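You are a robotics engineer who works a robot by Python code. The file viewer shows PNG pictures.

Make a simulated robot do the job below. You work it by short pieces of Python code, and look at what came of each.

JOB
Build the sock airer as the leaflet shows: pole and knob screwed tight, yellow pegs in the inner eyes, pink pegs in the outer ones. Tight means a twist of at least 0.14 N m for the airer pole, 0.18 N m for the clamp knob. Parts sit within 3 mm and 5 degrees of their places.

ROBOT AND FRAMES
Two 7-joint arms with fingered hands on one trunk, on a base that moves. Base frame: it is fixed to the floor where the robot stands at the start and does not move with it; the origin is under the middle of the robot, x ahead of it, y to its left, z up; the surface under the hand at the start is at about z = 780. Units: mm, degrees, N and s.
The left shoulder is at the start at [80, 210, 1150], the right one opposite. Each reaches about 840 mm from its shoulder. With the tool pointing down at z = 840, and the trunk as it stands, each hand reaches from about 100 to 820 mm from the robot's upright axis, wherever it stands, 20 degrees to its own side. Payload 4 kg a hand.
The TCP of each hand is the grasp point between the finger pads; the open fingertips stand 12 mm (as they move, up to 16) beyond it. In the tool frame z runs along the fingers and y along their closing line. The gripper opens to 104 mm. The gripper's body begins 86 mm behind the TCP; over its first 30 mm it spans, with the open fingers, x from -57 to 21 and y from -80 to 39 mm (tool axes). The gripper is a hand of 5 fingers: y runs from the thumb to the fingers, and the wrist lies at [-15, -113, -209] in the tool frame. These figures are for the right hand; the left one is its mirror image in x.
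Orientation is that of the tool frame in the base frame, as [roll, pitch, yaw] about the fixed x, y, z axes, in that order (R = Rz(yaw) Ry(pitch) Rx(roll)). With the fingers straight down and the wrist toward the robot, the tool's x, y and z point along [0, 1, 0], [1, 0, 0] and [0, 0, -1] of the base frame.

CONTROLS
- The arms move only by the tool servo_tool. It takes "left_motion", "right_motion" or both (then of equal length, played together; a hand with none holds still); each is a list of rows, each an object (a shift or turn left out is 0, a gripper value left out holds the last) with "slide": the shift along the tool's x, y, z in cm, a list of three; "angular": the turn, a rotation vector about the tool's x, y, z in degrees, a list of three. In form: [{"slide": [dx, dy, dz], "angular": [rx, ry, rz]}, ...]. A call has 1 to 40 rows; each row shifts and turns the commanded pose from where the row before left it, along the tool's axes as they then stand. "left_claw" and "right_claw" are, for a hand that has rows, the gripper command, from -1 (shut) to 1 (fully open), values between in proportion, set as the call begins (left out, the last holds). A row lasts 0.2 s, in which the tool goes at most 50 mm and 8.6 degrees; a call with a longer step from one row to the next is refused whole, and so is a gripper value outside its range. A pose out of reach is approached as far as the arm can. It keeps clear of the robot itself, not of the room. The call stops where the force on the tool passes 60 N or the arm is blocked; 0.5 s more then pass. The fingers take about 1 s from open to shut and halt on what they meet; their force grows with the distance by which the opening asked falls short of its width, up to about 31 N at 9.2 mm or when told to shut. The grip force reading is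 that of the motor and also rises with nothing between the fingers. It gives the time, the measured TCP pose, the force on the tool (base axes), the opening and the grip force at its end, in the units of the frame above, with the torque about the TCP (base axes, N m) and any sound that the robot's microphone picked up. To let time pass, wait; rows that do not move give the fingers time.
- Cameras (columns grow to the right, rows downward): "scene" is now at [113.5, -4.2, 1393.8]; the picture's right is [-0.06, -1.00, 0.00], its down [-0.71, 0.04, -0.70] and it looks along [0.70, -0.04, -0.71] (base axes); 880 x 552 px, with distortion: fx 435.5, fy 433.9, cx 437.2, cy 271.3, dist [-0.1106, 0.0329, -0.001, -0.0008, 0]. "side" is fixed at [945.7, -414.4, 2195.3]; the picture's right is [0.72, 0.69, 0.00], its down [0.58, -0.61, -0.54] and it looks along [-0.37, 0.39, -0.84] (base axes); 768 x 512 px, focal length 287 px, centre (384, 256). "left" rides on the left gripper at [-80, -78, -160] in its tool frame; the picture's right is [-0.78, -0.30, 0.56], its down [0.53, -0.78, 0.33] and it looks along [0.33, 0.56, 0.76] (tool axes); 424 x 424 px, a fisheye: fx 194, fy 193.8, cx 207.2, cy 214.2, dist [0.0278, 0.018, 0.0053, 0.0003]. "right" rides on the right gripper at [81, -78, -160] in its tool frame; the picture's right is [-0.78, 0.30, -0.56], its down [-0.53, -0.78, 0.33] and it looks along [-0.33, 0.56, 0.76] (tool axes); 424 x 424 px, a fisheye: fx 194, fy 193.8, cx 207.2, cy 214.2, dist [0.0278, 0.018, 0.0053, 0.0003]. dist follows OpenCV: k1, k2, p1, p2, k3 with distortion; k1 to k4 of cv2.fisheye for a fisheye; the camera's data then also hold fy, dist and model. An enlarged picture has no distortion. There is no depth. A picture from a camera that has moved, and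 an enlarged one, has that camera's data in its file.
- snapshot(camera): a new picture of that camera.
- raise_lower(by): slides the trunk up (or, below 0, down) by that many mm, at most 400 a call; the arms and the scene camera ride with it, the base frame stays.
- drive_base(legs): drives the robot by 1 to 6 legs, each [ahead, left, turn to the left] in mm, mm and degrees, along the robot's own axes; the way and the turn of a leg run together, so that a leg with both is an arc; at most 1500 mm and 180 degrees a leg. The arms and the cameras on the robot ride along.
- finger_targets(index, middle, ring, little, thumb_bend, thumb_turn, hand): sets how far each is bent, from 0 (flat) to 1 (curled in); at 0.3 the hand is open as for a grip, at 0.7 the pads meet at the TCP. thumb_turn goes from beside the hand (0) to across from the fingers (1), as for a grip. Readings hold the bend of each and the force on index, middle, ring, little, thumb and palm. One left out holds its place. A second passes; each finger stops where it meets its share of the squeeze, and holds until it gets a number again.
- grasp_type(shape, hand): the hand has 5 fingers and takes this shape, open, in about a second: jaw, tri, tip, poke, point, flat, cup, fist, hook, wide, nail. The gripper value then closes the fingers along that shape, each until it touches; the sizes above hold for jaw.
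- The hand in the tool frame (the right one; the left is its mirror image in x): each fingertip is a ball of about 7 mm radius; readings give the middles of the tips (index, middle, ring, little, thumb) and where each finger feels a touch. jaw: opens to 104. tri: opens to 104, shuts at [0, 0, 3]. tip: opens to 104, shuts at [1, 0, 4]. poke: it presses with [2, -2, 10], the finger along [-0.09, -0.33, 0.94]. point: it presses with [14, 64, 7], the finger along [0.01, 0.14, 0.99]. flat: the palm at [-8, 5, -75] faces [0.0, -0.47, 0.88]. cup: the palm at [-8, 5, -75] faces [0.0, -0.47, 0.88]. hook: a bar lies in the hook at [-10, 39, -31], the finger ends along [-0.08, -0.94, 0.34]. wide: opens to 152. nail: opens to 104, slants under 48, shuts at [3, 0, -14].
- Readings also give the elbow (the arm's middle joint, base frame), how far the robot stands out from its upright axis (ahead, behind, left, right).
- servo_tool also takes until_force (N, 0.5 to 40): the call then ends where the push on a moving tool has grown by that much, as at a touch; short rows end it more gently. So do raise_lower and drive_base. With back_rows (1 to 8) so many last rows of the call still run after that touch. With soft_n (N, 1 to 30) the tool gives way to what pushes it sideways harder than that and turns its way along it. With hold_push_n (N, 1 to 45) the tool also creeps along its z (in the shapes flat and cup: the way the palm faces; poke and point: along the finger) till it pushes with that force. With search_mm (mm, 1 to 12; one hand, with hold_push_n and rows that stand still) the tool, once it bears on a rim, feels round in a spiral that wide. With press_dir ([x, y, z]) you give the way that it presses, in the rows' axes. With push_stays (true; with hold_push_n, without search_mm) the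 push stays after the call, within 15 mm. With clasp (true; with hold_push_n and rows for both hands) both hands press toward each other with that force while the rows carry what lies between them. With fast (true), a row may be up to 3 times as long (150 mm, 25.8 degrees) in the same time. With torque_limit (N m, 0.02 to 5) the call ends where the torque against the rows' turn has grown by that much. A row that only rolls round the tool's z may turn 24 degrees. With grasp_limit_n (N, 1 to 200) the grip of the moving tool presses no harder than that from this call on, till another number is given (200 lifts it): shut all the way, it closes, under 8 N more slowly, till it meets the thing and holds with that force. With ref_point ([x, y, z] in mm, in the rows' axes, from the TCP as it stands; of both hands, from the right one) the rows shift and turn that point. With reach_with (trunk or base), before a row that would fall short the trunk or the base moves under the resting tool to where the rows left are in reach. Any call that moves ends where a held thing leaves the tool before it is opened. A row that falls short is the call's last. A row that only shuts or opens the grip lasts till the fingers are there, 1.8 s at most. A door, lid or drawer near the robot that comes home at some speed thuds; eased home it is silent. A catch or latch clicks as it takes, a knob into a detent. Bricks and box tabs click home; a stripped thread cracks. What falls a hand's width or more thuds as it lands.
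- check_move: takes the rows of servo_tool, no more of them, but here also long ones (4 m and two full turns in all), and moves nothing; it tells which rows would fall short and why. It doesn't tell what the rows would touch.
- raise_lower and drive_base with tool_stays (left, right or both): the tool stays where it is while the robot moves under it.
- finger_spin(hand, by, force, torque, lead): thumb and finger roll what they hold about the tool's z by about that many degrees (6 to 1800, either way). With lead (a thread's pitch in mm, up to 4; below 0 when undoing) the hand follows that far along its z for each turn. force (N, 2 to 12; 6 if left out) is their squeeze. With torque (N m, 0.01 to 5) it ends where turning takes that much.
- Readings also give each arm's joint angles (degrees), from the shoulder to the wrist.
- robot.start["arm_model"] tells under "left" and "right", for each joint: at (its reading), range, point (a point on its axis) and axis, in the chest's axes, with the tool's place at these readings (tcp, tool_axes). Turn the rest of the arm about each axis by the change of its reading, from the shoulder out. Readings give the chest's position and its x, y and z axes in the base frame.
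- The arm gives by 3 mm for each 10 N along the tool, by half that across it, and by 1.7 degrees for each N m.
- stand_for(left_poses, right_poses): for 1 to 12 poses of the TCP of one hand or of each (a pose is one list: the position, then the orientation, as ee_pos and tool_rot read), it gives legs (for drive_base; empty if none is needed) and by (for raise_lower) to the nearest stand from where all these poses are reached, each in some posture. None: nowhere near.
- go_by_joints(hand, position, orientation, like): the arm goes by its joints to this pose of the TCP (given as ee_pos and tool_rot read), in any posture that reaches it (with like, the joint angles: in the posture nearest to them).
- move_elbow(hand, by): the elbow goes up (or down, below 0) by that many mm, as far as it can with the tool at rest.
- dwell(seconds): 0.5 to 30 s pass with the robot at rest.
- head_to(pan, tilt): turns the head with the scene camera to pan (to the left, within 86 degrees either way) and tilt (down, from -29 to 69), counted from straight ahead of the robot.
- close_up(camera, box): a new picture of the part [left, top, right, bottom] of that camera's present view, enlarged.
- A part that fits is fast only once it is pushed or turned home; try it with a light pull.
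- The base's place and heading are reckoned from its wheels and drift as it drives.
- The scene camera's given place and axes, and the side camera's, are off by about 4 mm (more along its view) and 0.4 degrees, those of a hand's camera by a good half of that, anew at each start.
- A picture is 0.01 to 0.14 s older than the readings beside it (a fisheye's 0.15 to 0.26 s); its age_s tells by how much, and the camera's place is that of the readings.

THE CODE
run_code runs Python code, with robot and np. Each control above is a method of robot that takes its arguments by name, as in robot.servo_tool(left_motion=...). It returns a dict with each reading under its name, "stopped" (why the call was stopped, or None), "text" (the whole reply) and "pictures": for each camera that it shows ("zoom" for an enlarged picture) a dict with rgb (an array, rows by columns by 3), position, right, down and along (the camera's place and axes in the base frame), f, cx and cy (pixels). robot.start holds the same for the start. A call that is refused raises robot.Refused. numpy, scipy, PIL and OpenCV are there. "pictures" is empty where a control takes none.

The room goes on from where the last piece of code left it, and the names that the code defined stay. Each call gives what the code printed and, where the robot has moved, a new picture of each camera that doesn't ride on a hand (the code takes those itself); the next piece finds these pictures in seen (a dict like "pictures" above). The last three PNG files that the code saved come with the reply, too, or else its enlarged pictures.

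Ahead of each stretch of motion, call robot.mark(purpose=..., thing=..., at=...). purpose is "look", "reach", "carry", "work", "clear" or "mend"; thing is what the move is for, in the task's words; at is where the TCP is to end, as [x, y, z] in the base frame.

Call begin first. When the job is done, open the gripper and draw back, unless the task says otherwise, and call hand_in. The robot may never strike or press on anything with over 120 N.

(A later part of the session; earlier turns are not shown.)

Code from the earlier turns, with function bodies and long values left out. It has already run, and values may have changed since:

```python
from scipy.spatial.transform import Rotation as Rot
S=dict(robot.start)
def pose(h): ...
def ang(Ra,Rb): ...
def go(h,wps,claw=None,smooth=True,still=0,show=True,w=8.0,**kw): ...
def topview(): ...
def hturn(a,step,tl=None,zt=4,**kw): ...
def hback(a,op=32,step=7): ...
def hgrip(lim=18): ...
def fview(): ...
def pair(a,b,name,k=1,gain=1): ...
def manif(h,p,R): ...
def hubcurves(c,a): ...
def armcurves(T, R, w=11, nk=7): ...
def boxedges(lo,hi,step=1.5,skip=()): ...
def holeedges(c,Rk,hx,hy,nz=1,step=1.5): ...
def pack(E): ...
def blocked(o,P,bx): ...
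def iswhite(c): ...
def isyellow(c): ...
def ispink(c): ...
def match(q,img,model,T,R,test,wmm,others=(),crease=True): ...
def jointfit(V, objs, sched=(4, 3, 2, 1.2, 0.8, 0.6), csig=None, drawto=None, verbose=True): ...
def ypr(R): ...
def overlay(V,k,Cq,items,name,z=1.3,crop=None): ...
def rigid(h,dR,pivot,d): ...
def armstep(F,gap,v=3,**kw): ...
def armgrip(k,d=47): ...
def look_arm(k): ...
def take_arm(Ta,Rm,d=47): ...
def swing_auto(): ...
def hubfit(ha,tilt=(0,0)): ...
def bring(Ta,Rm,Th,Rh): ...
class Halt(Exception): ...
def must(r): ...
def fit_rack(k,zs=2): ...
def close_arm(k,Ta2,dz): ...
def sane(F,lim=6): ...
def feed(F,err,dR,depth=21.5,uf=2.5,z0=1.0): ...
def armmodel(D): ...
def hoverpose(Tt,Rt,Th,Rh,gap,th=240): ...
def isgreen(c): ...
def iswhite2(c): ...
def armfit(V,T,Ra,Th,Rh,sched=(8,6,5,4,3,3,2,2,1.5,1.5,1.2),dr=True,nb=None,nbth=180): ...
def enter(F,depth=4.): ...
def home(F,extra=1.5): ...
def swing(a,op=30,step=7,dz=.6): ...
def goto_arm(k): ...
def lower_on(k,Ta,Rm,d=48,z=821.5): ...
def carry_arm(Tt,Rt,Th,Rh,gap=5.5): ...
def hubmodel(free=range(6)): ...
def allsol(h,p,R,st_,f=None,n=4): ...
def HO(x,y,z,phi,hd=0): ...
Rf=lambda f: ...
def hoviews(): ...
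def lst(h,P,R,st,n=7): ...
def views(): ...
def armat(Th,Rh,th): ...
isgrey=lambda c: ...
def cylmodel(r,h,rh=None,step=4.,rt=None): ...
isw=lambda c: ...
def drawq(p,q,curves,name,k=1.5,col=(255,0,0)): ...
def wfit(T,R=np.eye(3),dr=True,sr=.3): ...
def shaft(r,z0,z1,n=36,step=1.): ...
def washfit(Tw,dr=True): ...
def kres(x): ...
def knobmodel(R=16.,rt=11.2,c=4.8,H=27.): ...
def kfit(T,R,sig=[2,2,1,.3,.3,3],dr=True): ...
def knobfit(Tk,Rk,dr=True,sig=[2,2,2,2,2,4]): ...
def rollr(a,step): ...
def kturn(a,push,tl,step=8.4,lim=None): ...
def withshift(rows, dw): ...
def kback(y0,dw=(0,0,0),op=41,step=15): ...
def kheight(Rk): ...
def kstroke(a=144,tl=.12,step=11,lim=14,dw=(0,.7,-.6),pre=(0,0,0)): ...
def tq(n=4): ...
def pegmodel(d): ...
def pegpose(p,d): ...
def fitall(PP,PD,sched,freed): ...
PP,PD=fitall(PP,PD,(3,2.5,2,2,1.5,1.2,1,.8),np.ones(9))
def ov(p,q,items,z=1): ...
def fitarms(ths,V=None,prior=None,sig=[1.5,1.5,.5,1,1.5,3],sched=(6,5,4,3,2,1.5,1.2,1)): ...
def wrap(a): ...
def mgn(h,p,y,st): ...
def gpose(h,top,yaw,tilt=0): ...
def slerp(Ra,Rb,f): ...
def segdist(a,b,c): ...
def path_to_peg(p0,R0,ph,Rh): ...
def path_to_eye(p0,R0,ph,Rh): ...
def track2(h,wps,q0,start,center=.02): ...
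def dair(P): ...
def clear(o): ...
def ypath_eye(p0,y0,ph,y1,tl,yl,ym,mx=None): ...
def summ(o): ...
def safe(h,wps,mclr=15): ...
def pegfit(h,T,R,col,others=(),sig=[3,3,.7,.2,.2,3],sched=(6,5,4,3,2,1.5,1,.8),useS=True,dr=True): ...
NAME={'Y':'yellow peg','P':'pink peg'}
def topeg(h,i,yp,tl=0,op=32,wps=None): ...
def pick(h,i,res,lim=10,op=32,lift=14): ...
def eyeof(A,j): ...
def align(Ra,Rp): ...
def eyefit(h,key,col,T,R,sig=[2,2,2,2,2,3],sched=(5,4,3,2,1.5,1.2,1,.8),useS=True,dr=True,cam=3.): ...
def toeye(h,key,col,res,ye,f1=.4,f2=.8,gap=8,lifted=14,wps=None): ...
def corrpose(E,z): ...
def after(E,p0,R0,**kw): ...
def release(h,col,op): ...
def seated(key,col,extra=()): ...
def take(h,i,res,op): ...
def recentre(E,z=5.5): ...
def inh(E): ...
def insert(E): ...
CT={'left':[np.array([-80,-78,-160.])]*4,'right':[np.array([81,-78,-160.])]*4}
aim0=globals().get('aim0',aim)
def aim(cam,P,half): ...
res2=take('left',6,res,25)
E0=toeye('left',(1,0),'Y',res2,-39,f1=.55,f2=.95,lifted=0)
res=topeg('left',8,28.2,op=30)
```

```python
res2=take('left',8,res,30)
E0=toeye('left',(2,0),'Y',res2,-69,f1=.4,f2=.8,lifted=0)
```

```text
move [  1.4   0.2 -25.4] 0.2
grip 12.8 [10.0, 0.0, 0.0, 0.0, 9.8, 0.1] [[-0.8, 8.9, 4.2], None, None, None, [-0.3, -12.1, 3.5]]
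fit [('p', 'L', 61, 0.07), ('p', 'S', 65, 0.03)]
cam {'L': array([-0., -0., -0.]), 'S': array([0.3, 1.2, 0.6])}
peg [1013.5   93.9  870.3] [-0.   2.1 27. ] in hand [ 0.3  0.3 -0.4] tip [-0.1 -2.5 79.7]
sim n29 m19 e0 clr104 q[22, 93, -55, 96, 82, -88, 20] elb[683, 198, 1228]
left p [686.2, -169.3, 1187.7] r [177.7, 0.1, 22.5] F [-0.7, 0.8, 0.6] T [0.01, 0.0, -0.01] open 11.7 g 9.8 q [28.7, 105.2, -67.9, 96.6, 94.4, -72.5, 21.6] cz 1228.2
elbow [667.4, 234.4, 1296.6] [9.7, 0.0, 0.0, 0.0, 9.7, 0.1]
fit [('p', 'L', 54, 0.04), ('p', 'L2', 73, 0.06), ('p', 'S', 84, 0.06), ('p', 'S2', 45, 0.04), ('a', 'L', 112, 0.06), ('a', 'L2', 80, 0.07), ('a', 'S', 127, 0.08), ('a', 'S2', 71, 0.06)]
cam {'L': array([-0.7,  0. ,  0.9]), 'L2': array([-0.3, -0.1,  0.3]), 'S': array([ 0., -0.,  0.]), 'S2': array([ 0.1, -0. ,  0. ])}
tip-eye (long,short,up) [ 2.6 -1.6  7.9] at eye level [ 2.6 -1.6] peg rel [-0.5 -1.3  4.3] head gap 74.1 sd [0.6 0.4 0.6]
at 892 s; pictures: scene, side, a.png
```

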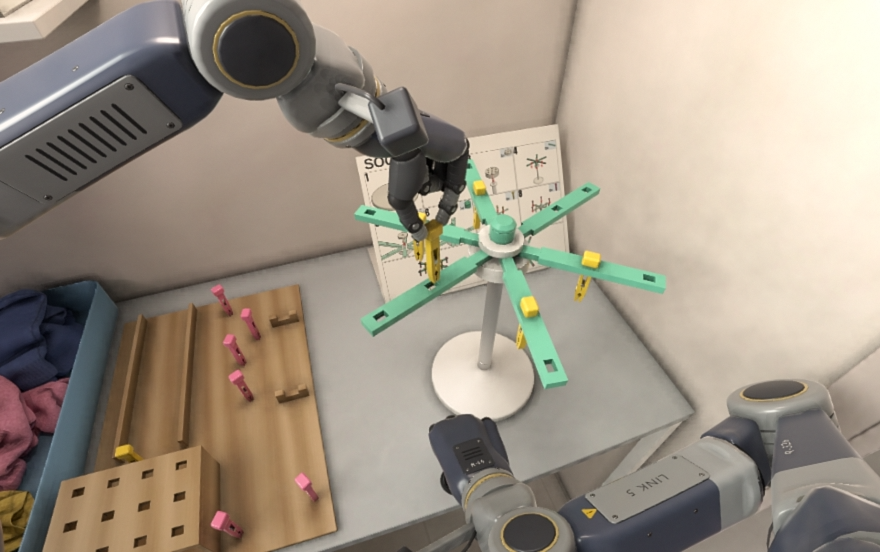

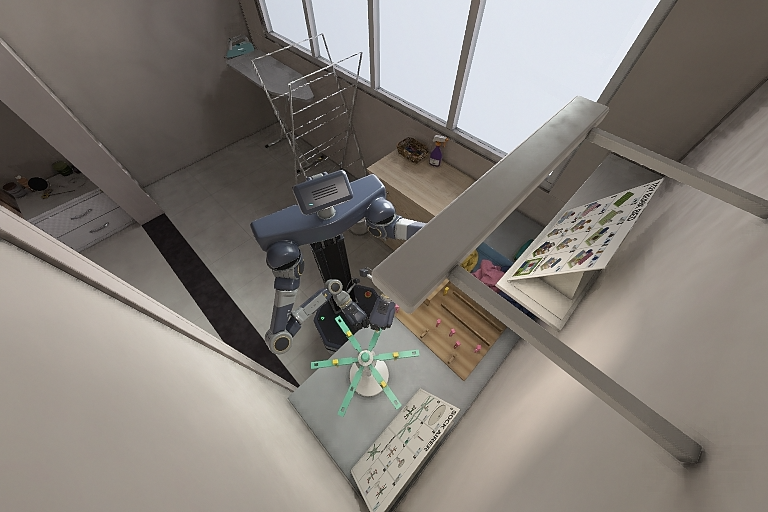

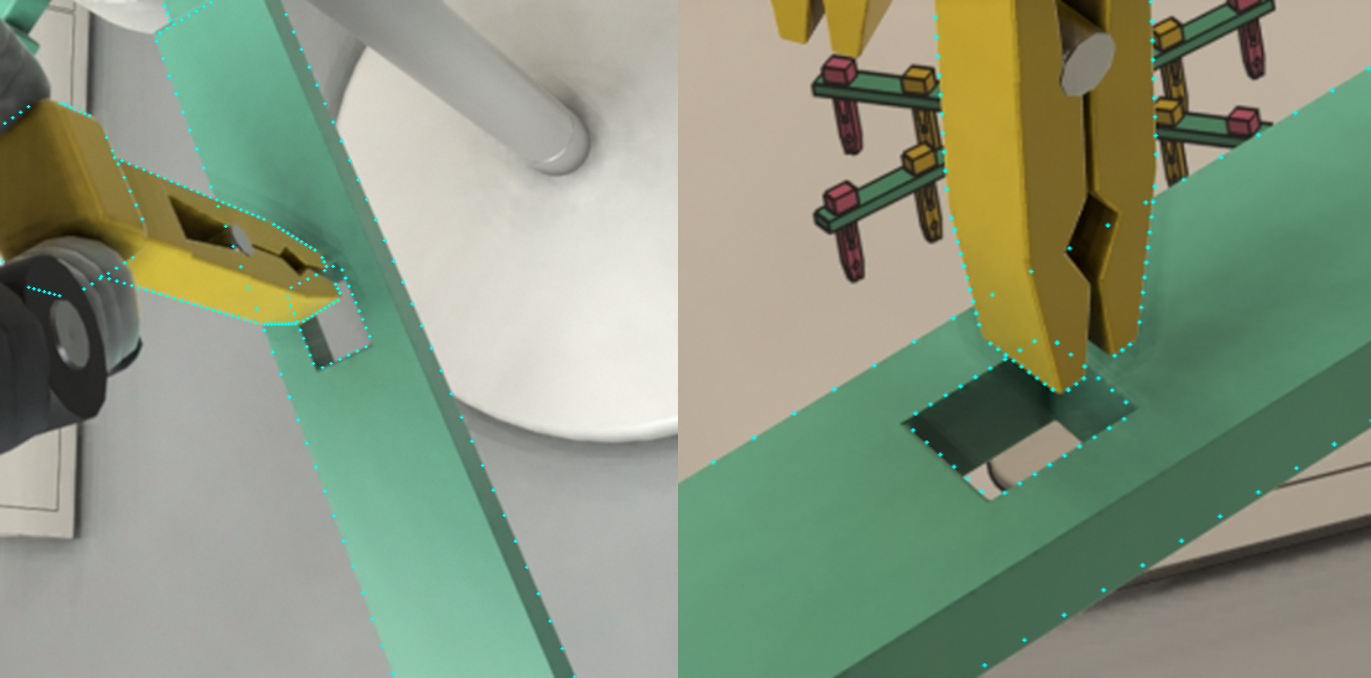

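```python
E0=recentre(E0,5.)
E2=insert(E0)
```

```text
fit [('p', 'L', 52, 0.04), ('p', 'L2', 74, 0.04), ('p', 'S', 78, 0.06), ('p', 'S2', 55, 0.04), ('a', 'L', 104, 0.07), ('a', 'L2', 77, 0.06), ('a', 'S', 125, 0.07), ('a', 'S2', 71, 0.06)]
cam {'L': array([0.3, 0.2, 0.9]), 'L2': array([0.4, 0.1, 0.6]), 'S': array([-0. , -0.1, -0. ]), 'S2': array([ 0. , -0.1,  0. ])}
tip-eye (long,short,up) [-1.1  0.7  6.7] at eye level [-1.1  0.7] peg rel [0.4 0.4 1.2] head gap 72.9 sd [0.6 0.4 0.6]
STOPPED: stopped in row 8 (left hand): the force on the tool changed by as much as was asked; the commanded pose now lies on the row's line, as far along as the tool got
left p [687.2, -169.2, 1179.5] r [178.8, -0.7, 19.2] F [0.5, -0.7, 1.1] T [0.04, -0.01, 0.0] open 12.0 g 10.0 q [28.0, 103.7, -68.2, 95.6, 95.0, -73.3, 16.8] cz 1228.2
[9.8, 0.1, 0.0, 0.0, 10.0, 0.0] [[-0.4, 9.4, 4.7], None, None, None, [-0.6, -11.4, 2.6]] []
fit [('p', 'L', 59, 0.07), ('p', 'L2', 61, 0.05), ('p', 'S', 72, 0.06), ('p', 'S2', 44, 0.05), ('a', 'L', 116, 0.06), ('a', 'L2', 86, 0.08), ('a', 'S', 116, 0.07), ('a', 'S2', 67, 0.07)]
cam {'L': array([-0.1,  0.6,  0.8]), 'L2': array([0.2, 0.4, 0.4]), 'S': array([-0. , -0.1, -0. ]), 'S2': array([ 0.1, -0.1,  0.1])}
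tip-eye (long,short,up) [ 0.4  1.9 -0.3] at eye level [0.4 1.9] peg rel [1.  0.  0.3] head gap 65.9 sd [0.7 0.4 0.7]
Traceback (most recent call last):
  File "code248", line 2, in <module>
    E2=insert(E0)
  File "code242", line 9, in insert
    if not(-1.5<gap<2.5): raise Halt('not seated')
                          ^^^^^^^^^^^^^^^^^^^^^^^^
Halt: not seated
at 896 s; pictures: scene, side, a.png
```

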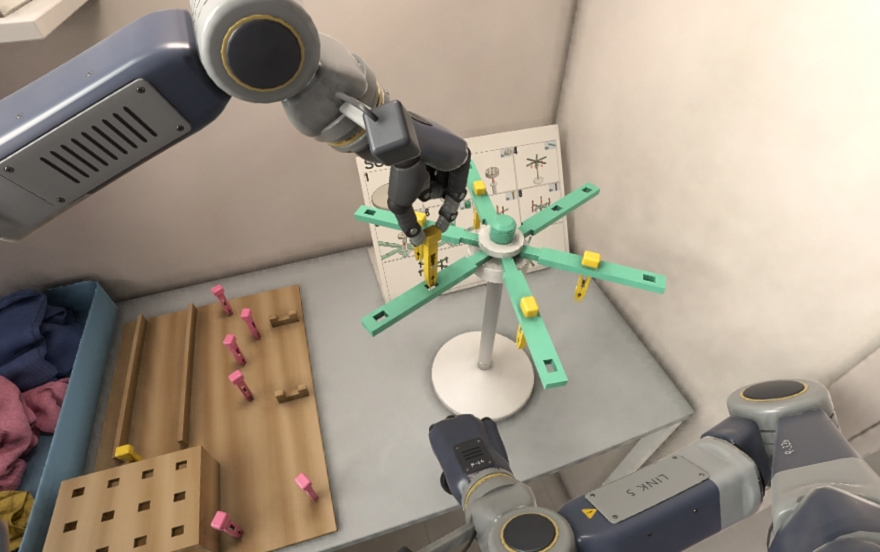

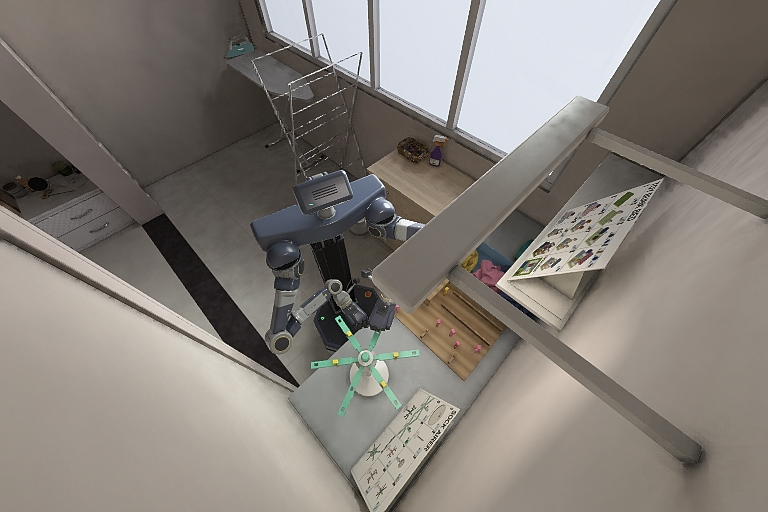

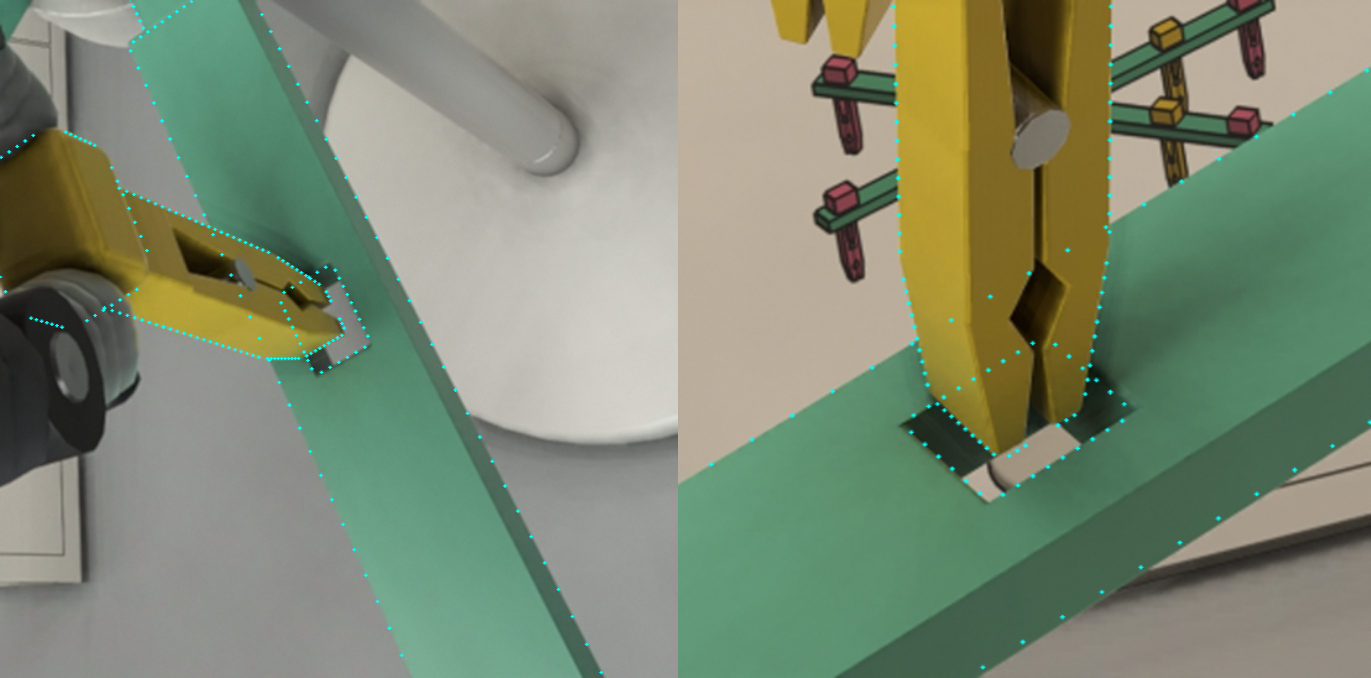

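```python
def retry(E,gap=2.2):
    h=E['h']; robot.mark(purpose='mend',thing=NAME[E['col']],at=(E['e']+[0,0,13]).round().tolist())
    p0,R0=pose(h); Ra=E['Ra']; u=Ra[:,2]; d=Ra@[-E['err'][0],-E['err'][1],0]
    must(go(h,[(p0+u*3,None,3),(p0+d+u*(gap+3.5),None,2),(p0+d+u*gap,None,1.8)],claw=-1,smooth=False,still=1,show=False)); return after(E,p0,R0)
E1=retry(ELAST)
```

```text
fit [('p', 'L', 60, 0.04), ('p', 'L2', 75, 0.06), ('p', 'S', 92, 0.04), ('p', 'S2', 57, 0.02), ('a', 'L', 111, 0.06), ('a', 'L2', 91, 0.07), ('a', 'S', 116, 0.08), ('a', 'S2', 68, 0.08)]
cam {'L': array([0.3, 2.7, 0.4]), 'L2': array([0.5, 2.6, 0.1]), 'S': array([-0.1, -0.2,  0. ]), 'S2': array([ 0. , -0.2,  0. ])}
tip-eye (long,short,up) [0.5 0.1 0.7] at eye level [0.5 0.1] peg rel [ 0.8 -0.1 -0.6] head gap 66.9 sd [0.6 0.4 0.6]
at 897 s; pictures: scene, side, a.png
```

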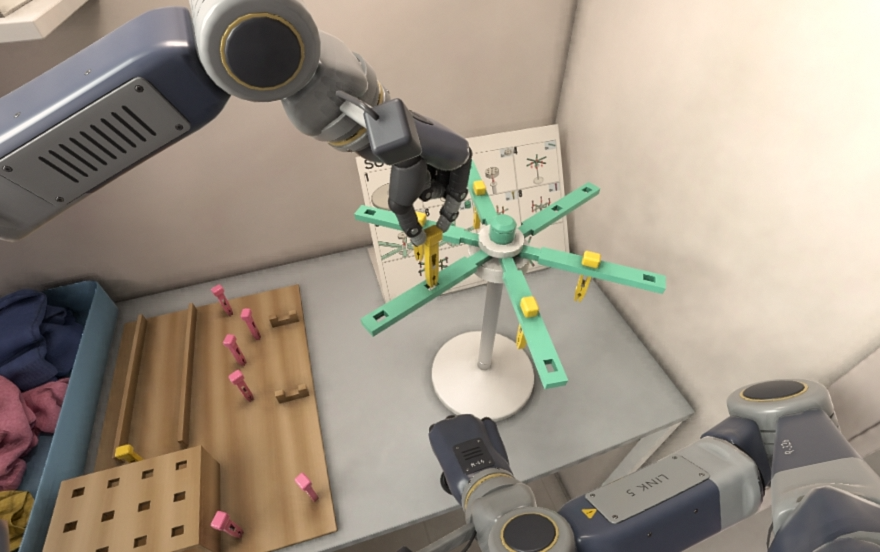

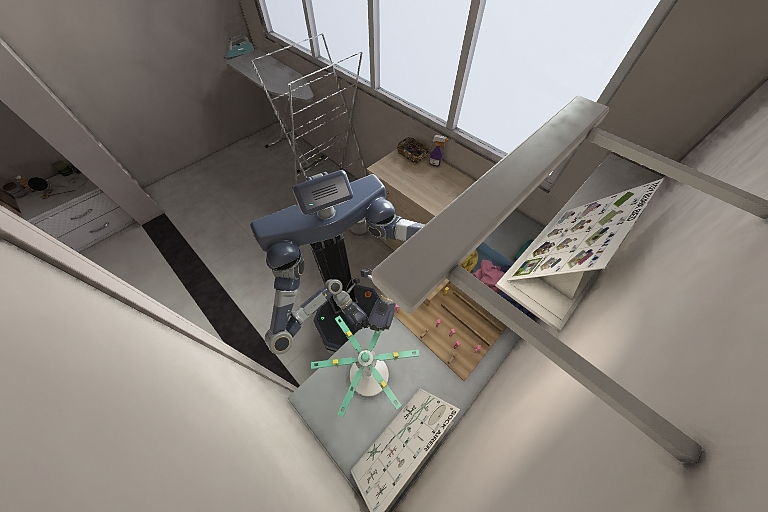

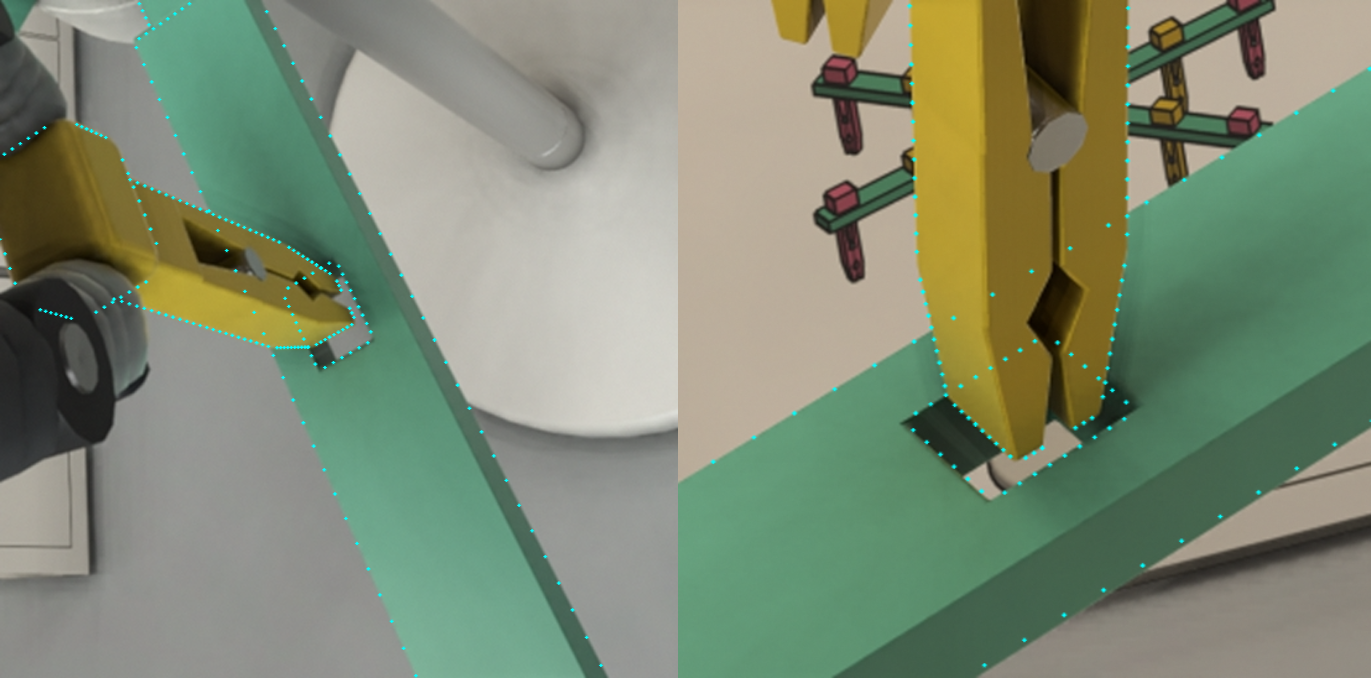

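```python
def insert(E):
    h=E['h']; err=E['err']; Ra=E['Ra']; u=Ra[:,2]; assert np.hypot(*err[:2])<4.5 and -2<err[2]<14 and ang(Ra,E['R'])<5.5
    robot.mark(purpose='carry',thing=NAME[E['col']],at=(E['e']+[0,0,13]).round().tolist())
    p0,R0=pose(h); z=min(2.5,err[2]-.5); d=Ra@[-err[0],-err[1],z-err[2]]; p1=p0+d; e=E['e']
    dR=Rot.from_rotvec(Rot.from_matrix(Ra@E['R'].T).as_rotvec()*.85).as_matrix(); ax=E['R'][:,2]
    p2=p1-u*z-ax*8; p3=e+dR@(p2-e)-u*18; R3=dR@R0
    r=go(h,[(p1,R0,1.6),(p1-u*z-ax*3,R0,1.2),(p2,R0,2.5),(p3,R3,3.6),(p3-u*35,R3,5),(p3-u*41.5,R3,1.4)],claw=-1,until_force=2.,smooth=False,w=1.5)
    print(S[h+'_finger forces'],r.get(h+'_touch'),[v for k,v in r.items() if 'sound' in k])
    E2=after(E,p0,R0); gap=E2['err'][2]+66.2; globals()['ELAST']=E2
    if not(-1.5<gap<2.5): raise Halt('not seated')
    return E2
E2=insert(E1)
```

```text
left p [687.2, -169.8, 1112.8] r [178.8, 0.1, 19.5] F [-0.2, 0.4, 0.5] T [0.01, -0.01, 0.0] open 12.6 g 9.9 q [29.3, 96.5, -75.1, 100.9, 87.3, -66.9, 19.4] cz 1227.2
[10.1, 0.0, 0.1, 0.1, 10.3, 0.0] [[0.4, 8.8, 4.1], None, None, None, [-0.5, -10.9, 3.2]] []
fit [('p', 'L', 51, 0.05), ('p', 'L2', 55, 0.05), ('p', 'S', 73, 0.07), ('p', 'S2', 29, 0.05), ('a', 'L', 97, 0.06), ('a', 'L2', 48, 0.06), ('a', 'S', 152, 0.1), ('a', 'S2', 34, 0.12)]
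cam {'L': array([-1.3, -0.5,  0.8]), 'L2': array([-0.9, -0.7,  0.4]), 'S': array([ 0.1,  0.2, -0. ]), 'S2': array([ 0.1,  0.1, -0. ])}
tip-eye (long,short,up) [ -0.3   0.8 -66.4] at eye level [0.5 0.2] peg rel [ 0.5  0.7 -1.4] head gap -0.2 sd [0.6 0.4 0.7]
at 903 s; pictures: scene, side, a.png
```

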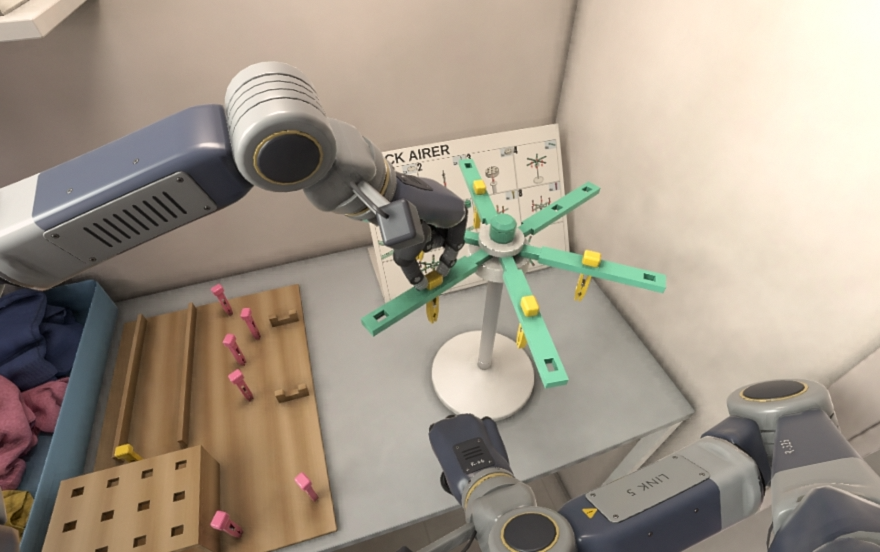

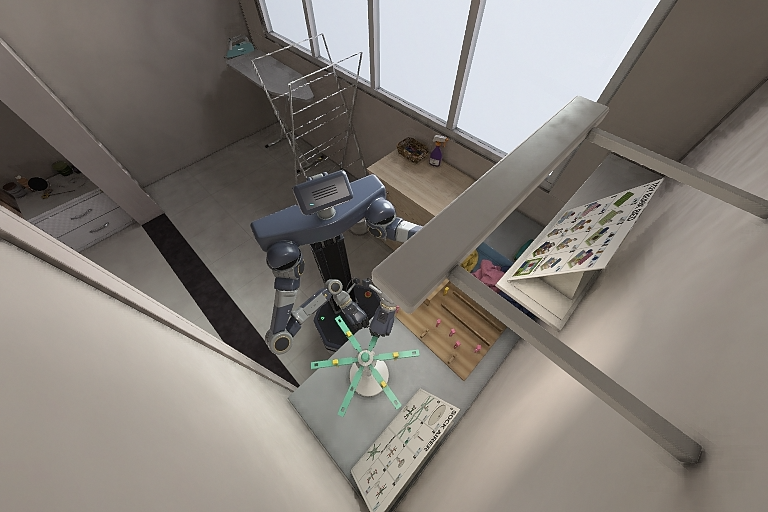

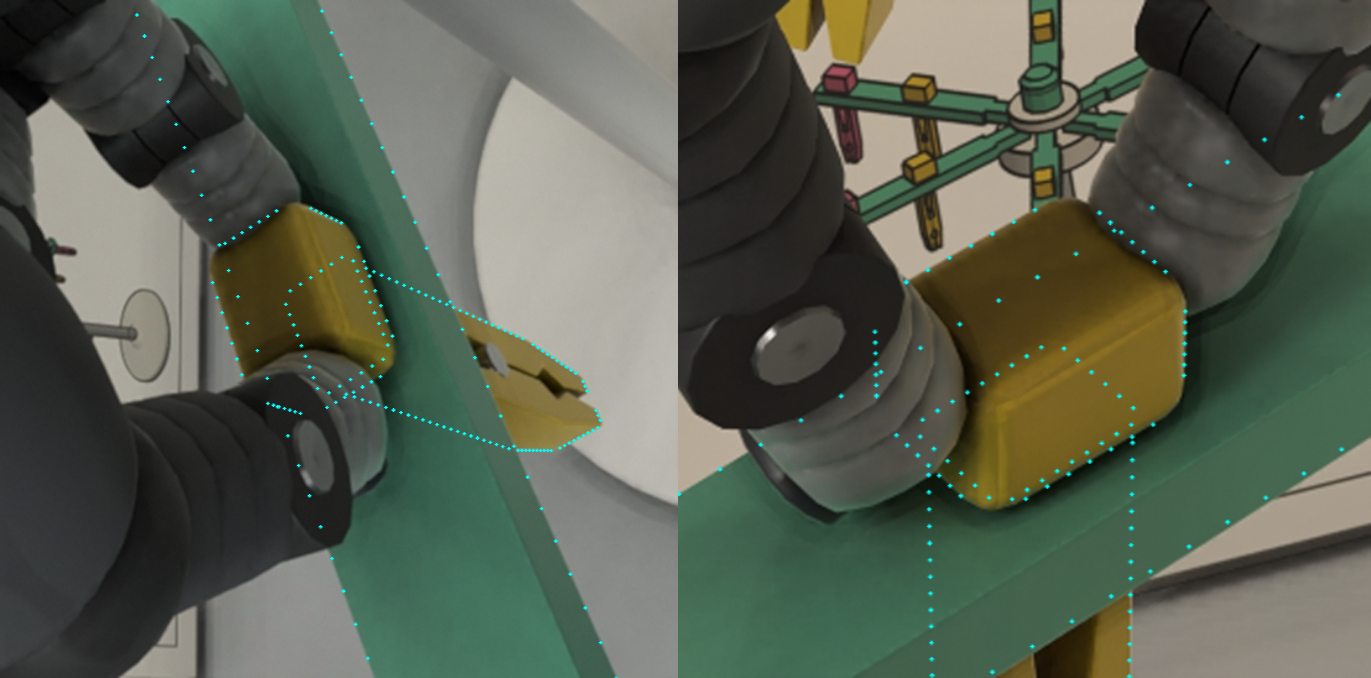

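```python
release('left','Y',30)
res=topeg('left',9,-91.4,op=30)
O,V,Cq=seated((2,0),'Y')
```

```text
sim n21 m17 e0 clr154 q[89, 61, -78, 75, 96, -95, -91] elb[441, 402, 1077]
left p [722.1, 286.6, 892.6] r [179.8, 0.4, -1.4] F [0.1, 0.6, 0.3] T [0.04, -0.03, -0.02] open 27.8 g 0.1 q [89.2, 60.6, -78.0, 75.0, 95.7, -95.0, -91.8] cz 1228.2
elbow [443.9, 400.1, 1075.9] [[-0.5, 21.9, 4.6], [7.9, -3.3, -47.5], [25.2, -7.5, -55.8], [36.8, -7.6, -61.7], [0.6, -23.4, 2.9]]
fit [('p', 'L', 61, 0.1), ('p', 'S', 47, 0.03)]
cam {'L': array([-0.,  0.,  0.]), 'S': array([ 0.5, -0.5, -0.1])}
peg [723.3 286.9 869.4] [-0.   0.1 89.6] in hand [ 1.4 -0.5 23.2] tip [  1.9  -0.6 103.4]
seated (2, 0) [ 0.5 -0.  -0.3] [ 0.4 -0.  -1.1] eye moved [-0.2  0.  -0. ]
at 909 s; pictures: scene, side, a.png
```

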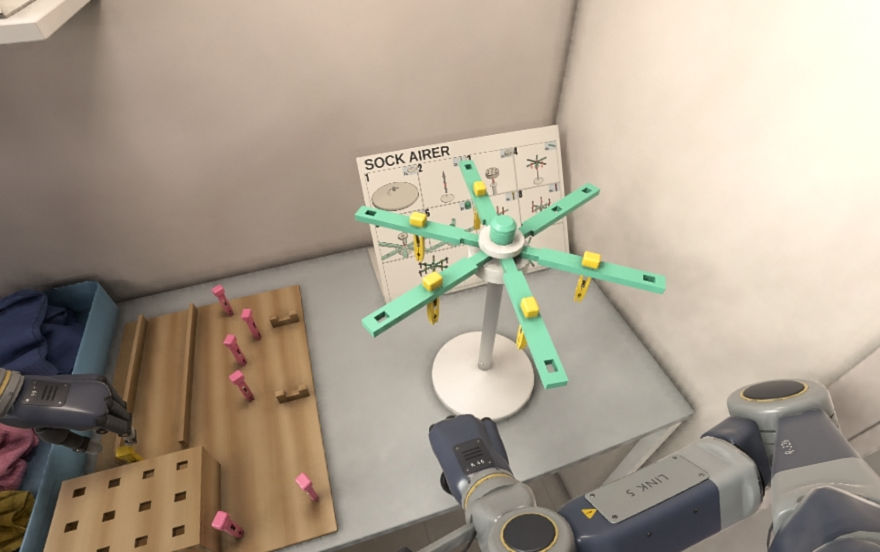

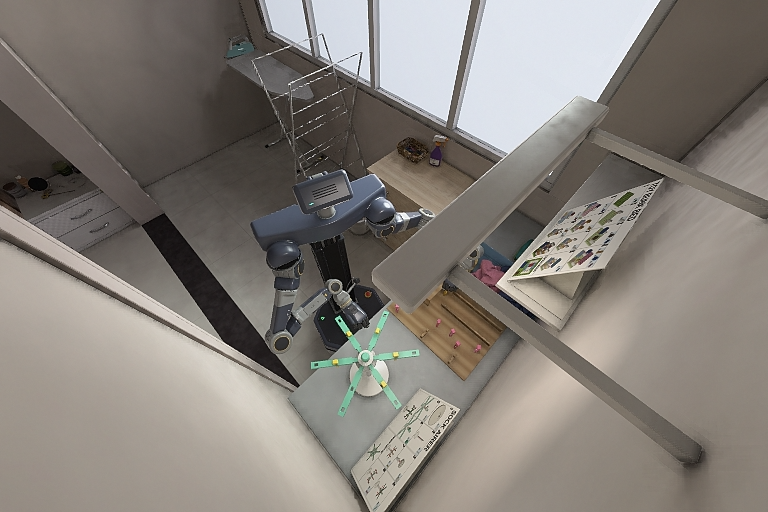

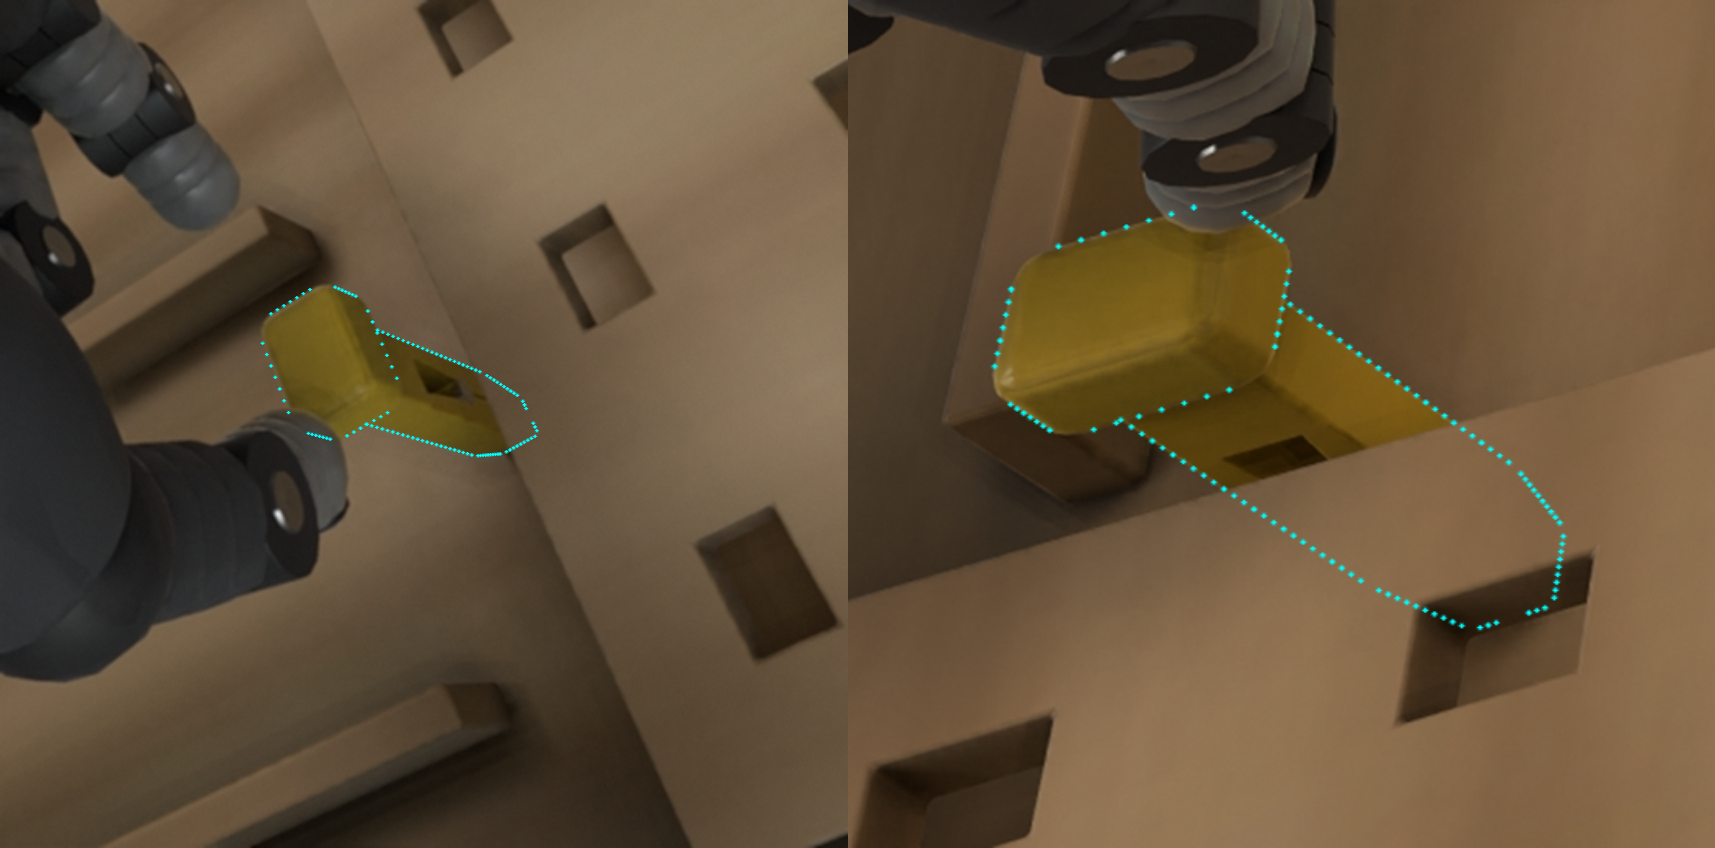

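```python
def closein(E,gap=2.6):
    h=E['h']; err=E['err']; assert np.hypot(*err[:2])<9 and 4<err[2]<16 and ang(E['Ra'],E['R'])<8
    p0,R0=pose(h); z=max(err[2]-2.5,min(err[2],gap+3.5)); p1,R1,dR,d=corrpose(E,z); u=E['Ra'][:,2]
    if ang(E['Ra'],E['R'])<1.5: p1,R1=p0+d,R0
    must(go(h,[(p1,R1,2.2),(p1-u*(z-gap),R1,1.8)],claw=-1,w=1.5,smooth=False,still=1,show=False)); return after(E,p0,R0)
res2=take('left',9,res,30)
E0=toeye('left',(5,0),'Y',res2,-69,f1=.4,f2=.8,lifted=0,gap=9)
```

```text
move [  1.7  -0.7 -25. ] 1.0
grip 15.4 [9.3, 0.1, 0.1, 0.0, 9.4, 0.1] [[-0.8, 9.7, 3.8], None, None, None, [-0.3, -10.6, 3.1]]
fit [('p', 'L', 53, 0.05), ('p', 'S', 34, 0.03)]
cam {'L': array([-0.,  0., -0.]), 'S': array([ 1.2, -1.7, -0.2])}
peg [722.9 285.7 870. ] [ 0.3 -0.1 88.8] in hand [-0.8 -0.5 -0.8] tip [-0.9 -0.8 79.4]
sim n32 m15 e0 clr86 q[-23, 97, -44, 31, 55, -80, -5] elb[631, -27, 1247]
left p [768.9, -377.0, 1185.9] r [179.5, -0.1, 21.8] F [0.1, -0.7, 0.9] T [0.01, 0.0, -0.02] open 14.8 g 10.0 q [-17.9, 104.6, -78.8, 32.3, 89.5, -70.7, -1.7] cz 1228.7
elbow [641.6, 4.8, 1301.6] [9.5, 0.0, 0.0, 0.0, 9.5, 0.0]
fit [('p', 'L', 66, 0.06), ('p', 'L2', 76, 0.05), ('p', 'S', 92, 0.05), ('p', 'S2', 52, 0.02), ('a', 'L', 117, 0.06), ('a', 'L2', 93, 0.05), ('a', 'S', 141, 0.07), ('a', 'S2', 143, 0.06)]
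cam {'L': array([-0. , -1. ,  2.4]), 'L2': array([ 0.2, -1.1,  2. ]), 'S': array([ 0. ,  0. , -0.2]), 'S2': array([ 0. ,  0.1, -0.1])}
tip-eye (long,short,up) [-2.7 -2.   7.4] at eye level [-2.7 -2. ] peg rel [0.  0.1 0.8] head gap 73.6 sd [0.5 0.5 0.5]
at 919 s; pictures: scene, side, a.png
```

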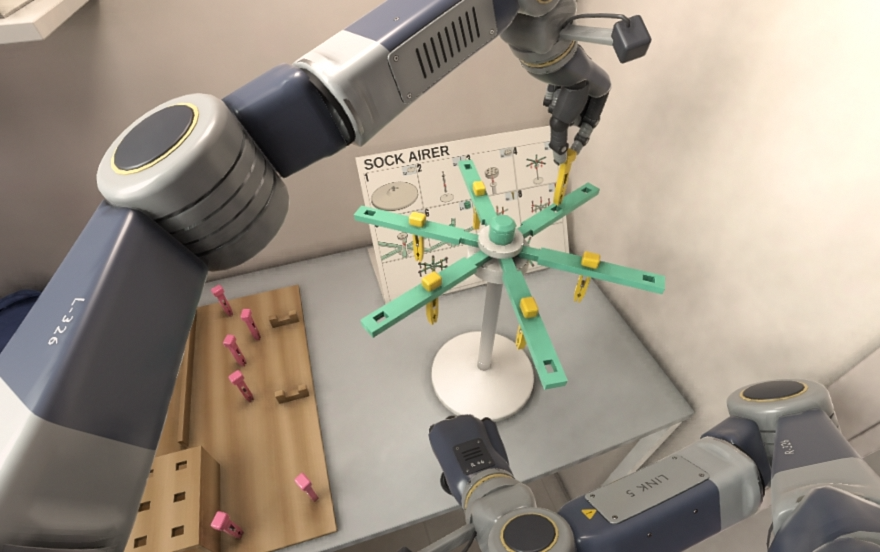

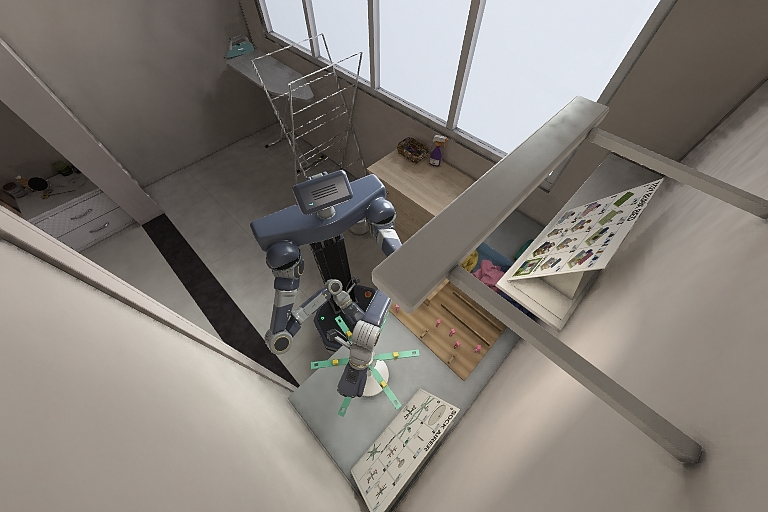

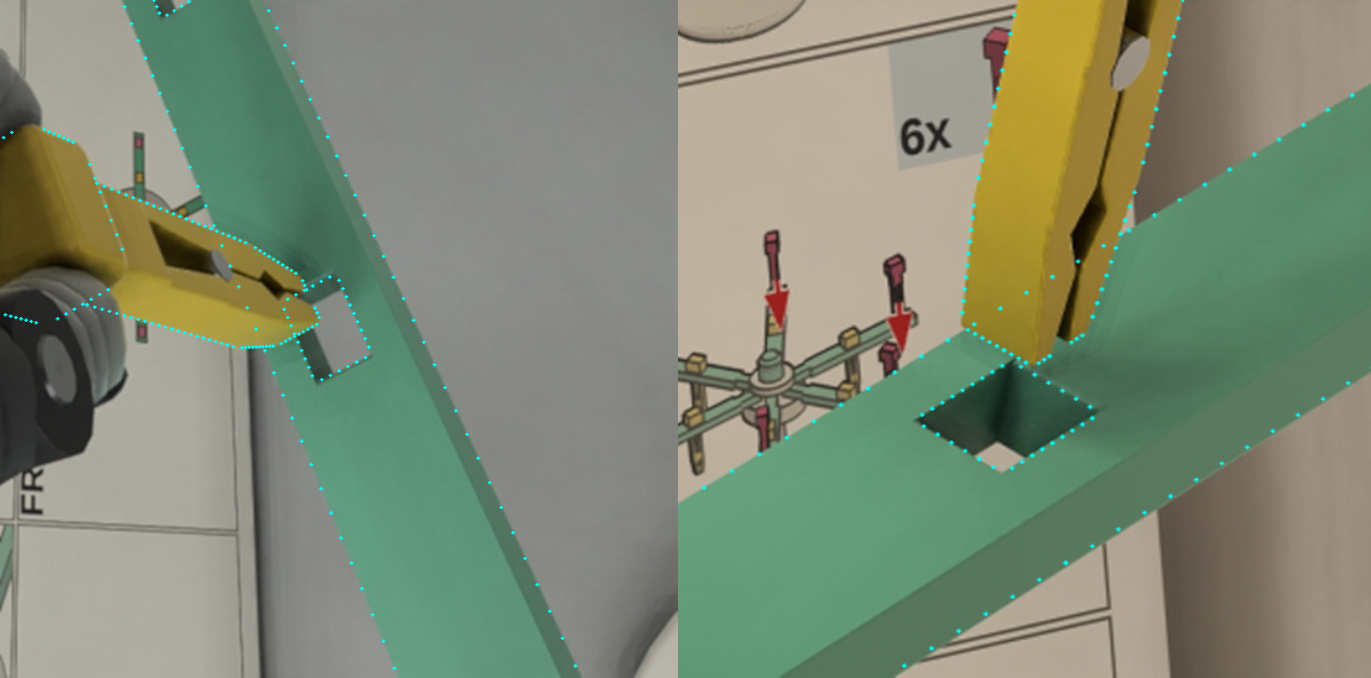

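```python
E1=closein(E0)
if abs(E1['err'][1])<1.6 and E1['err'][2]>.8: E2=insert(E1)
```

```text
fit [('p', 'L', 61, 0.05), ('p', 'L2', 73, 0.07), ('p', 'S', 97, 0.05), ('p', 'S2', 61, 0.02), ('a', 'L', 124, 0.06), ('a', 'L2', 95, 0.06), ('a', 'S', 134, 0.07), ('a', 'S2', 131, 0.05)]
cam {'L': array([ 1.1, -1.3,  1.5]), 'L2': array([ 1.5, -1.5,  0.9]), 'S': array([-0.1, -0. , -0. ]), 'S2': array([ 0.1, -0. , -0.1])}
tip-eye (long,short,up) [0.3 0.8 2.8] at eye level [0.3 0.8] peg rel [-0.2  0.3  0.8] head gap 69.0 sd [0.5 0.5 0.4]
left p [766.2, -375.5, 1111.0] r [179.8, 0.4, 21.4] F [0.1, -1.6, 1.1] T [-0.02, -0.01, 0.02] open 15.5 g 10.5 q [-13.6, 98.1, -83.1, 41.2, 89.2, -63.4, 2.0] cz 1227.2
[10.1, 0.1, 0.0, 0.0, 9.1, 0.1] [[-0.7, 9.0, 4.0], None, None, None, [0.1, -9.7, 1.9]] []
fit [('p', 'L', 29, 0.06), ('p', 'L2', 43, 0.05), ('p', 'S', 70, 0.04), ('p', 'S2', 22, 0.06), ('a', 'L', 98, 0.07), ('a', 'L2', 44, 0.07), ('a', 'S', 141, 0.08), ('a', 'S2', 101, 0.05)]
cam {'L': array([-0. , -1.6,  2.6]), 'L2': array([ 1. , -2.1,  1. ]), 'S': array([-0., -0., -0.]), 'S2': array([ 0.1,  0.1, -0. ])}
tip-eye (long,short,up) [  0.3  -0.9 -66.7] at eye level [-1.  -0.5] peg rel [-0.4 -1.1  0.2] head gap -0.5 sd [0.6 0.5 0.6]
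at 926 s; pictures: scene, side, a.png
```

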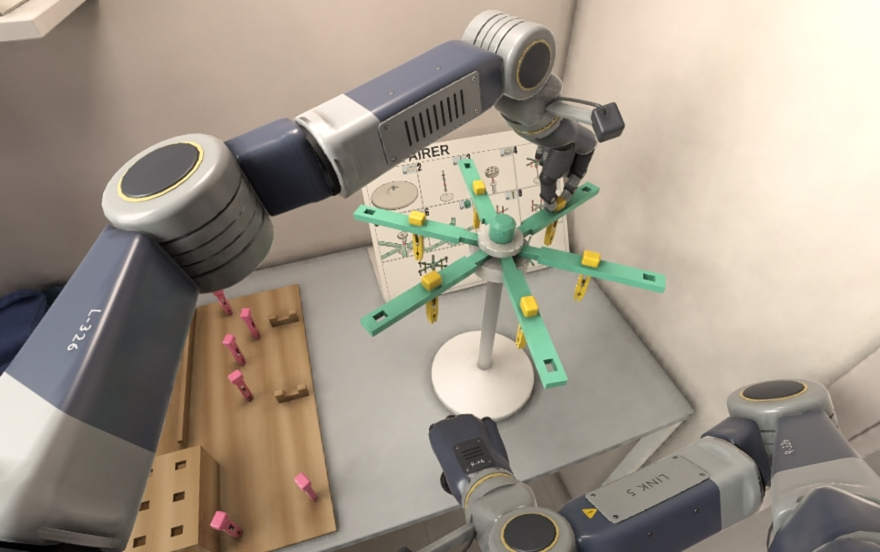

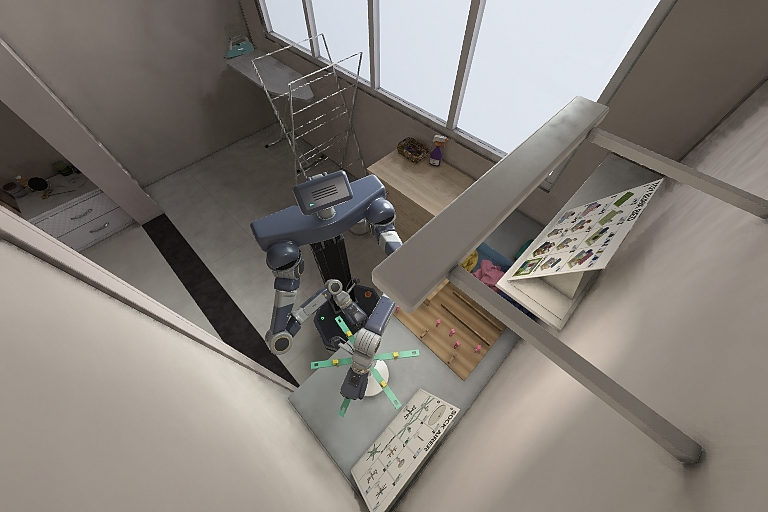

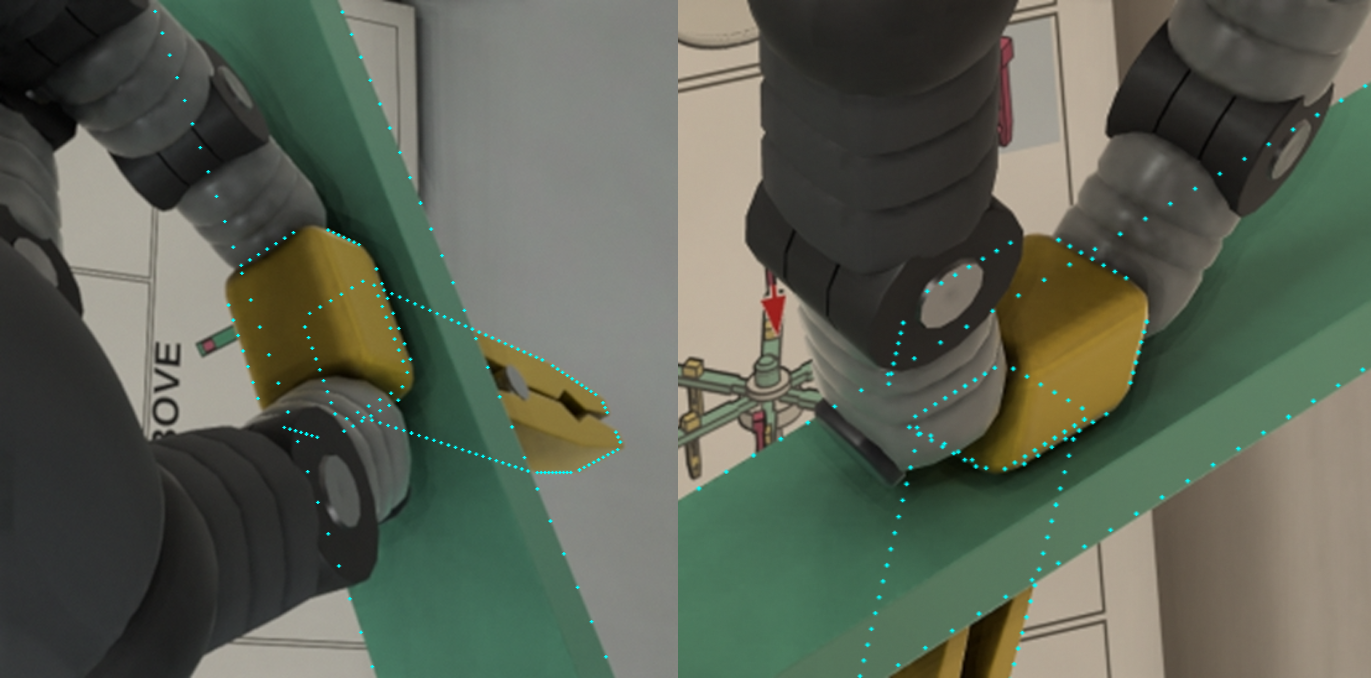

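```python
print(pose('left'),S['left_joint angles'],S['left_elbow'])
print(PP)
```

```text
(array([ 766.2, -375.5, 1111. ]), array([[ 0.9,  0.4, -0. ],
       [ 0.4, -0.9, -0. ],
       [-0. ,  0. , -1. ]])) [-13.6, 98.1, -83.1, 41.2, 89.2, -63.4, 2.0] [658.2, 21.5, 1264.0]
{0: array([802.1, 123. , -64. ]), 1: array([880.1, 132.5, -25. ]), 2: array([851.2,  93.7, -18. ]), 3: array([915.1, 146.7,   2.1]), 4: array([955.1, 148.7,  73.3]), 5: array([931.5, 102.4, -15.9]), 6: array([972.3, 102.6,  -9.1]), 7: array([1010.2,  154.5,  -61.6]), 8: array([1012.7,   92.6,   28.2]), 9: array([722.6, 287.4,  88.6]), 10: array([587.2, 151.2, -30.4]), 11: array([605.6,  40.8,  29.1])}
at 926 s; pictures: none, as the robot has not moved
```

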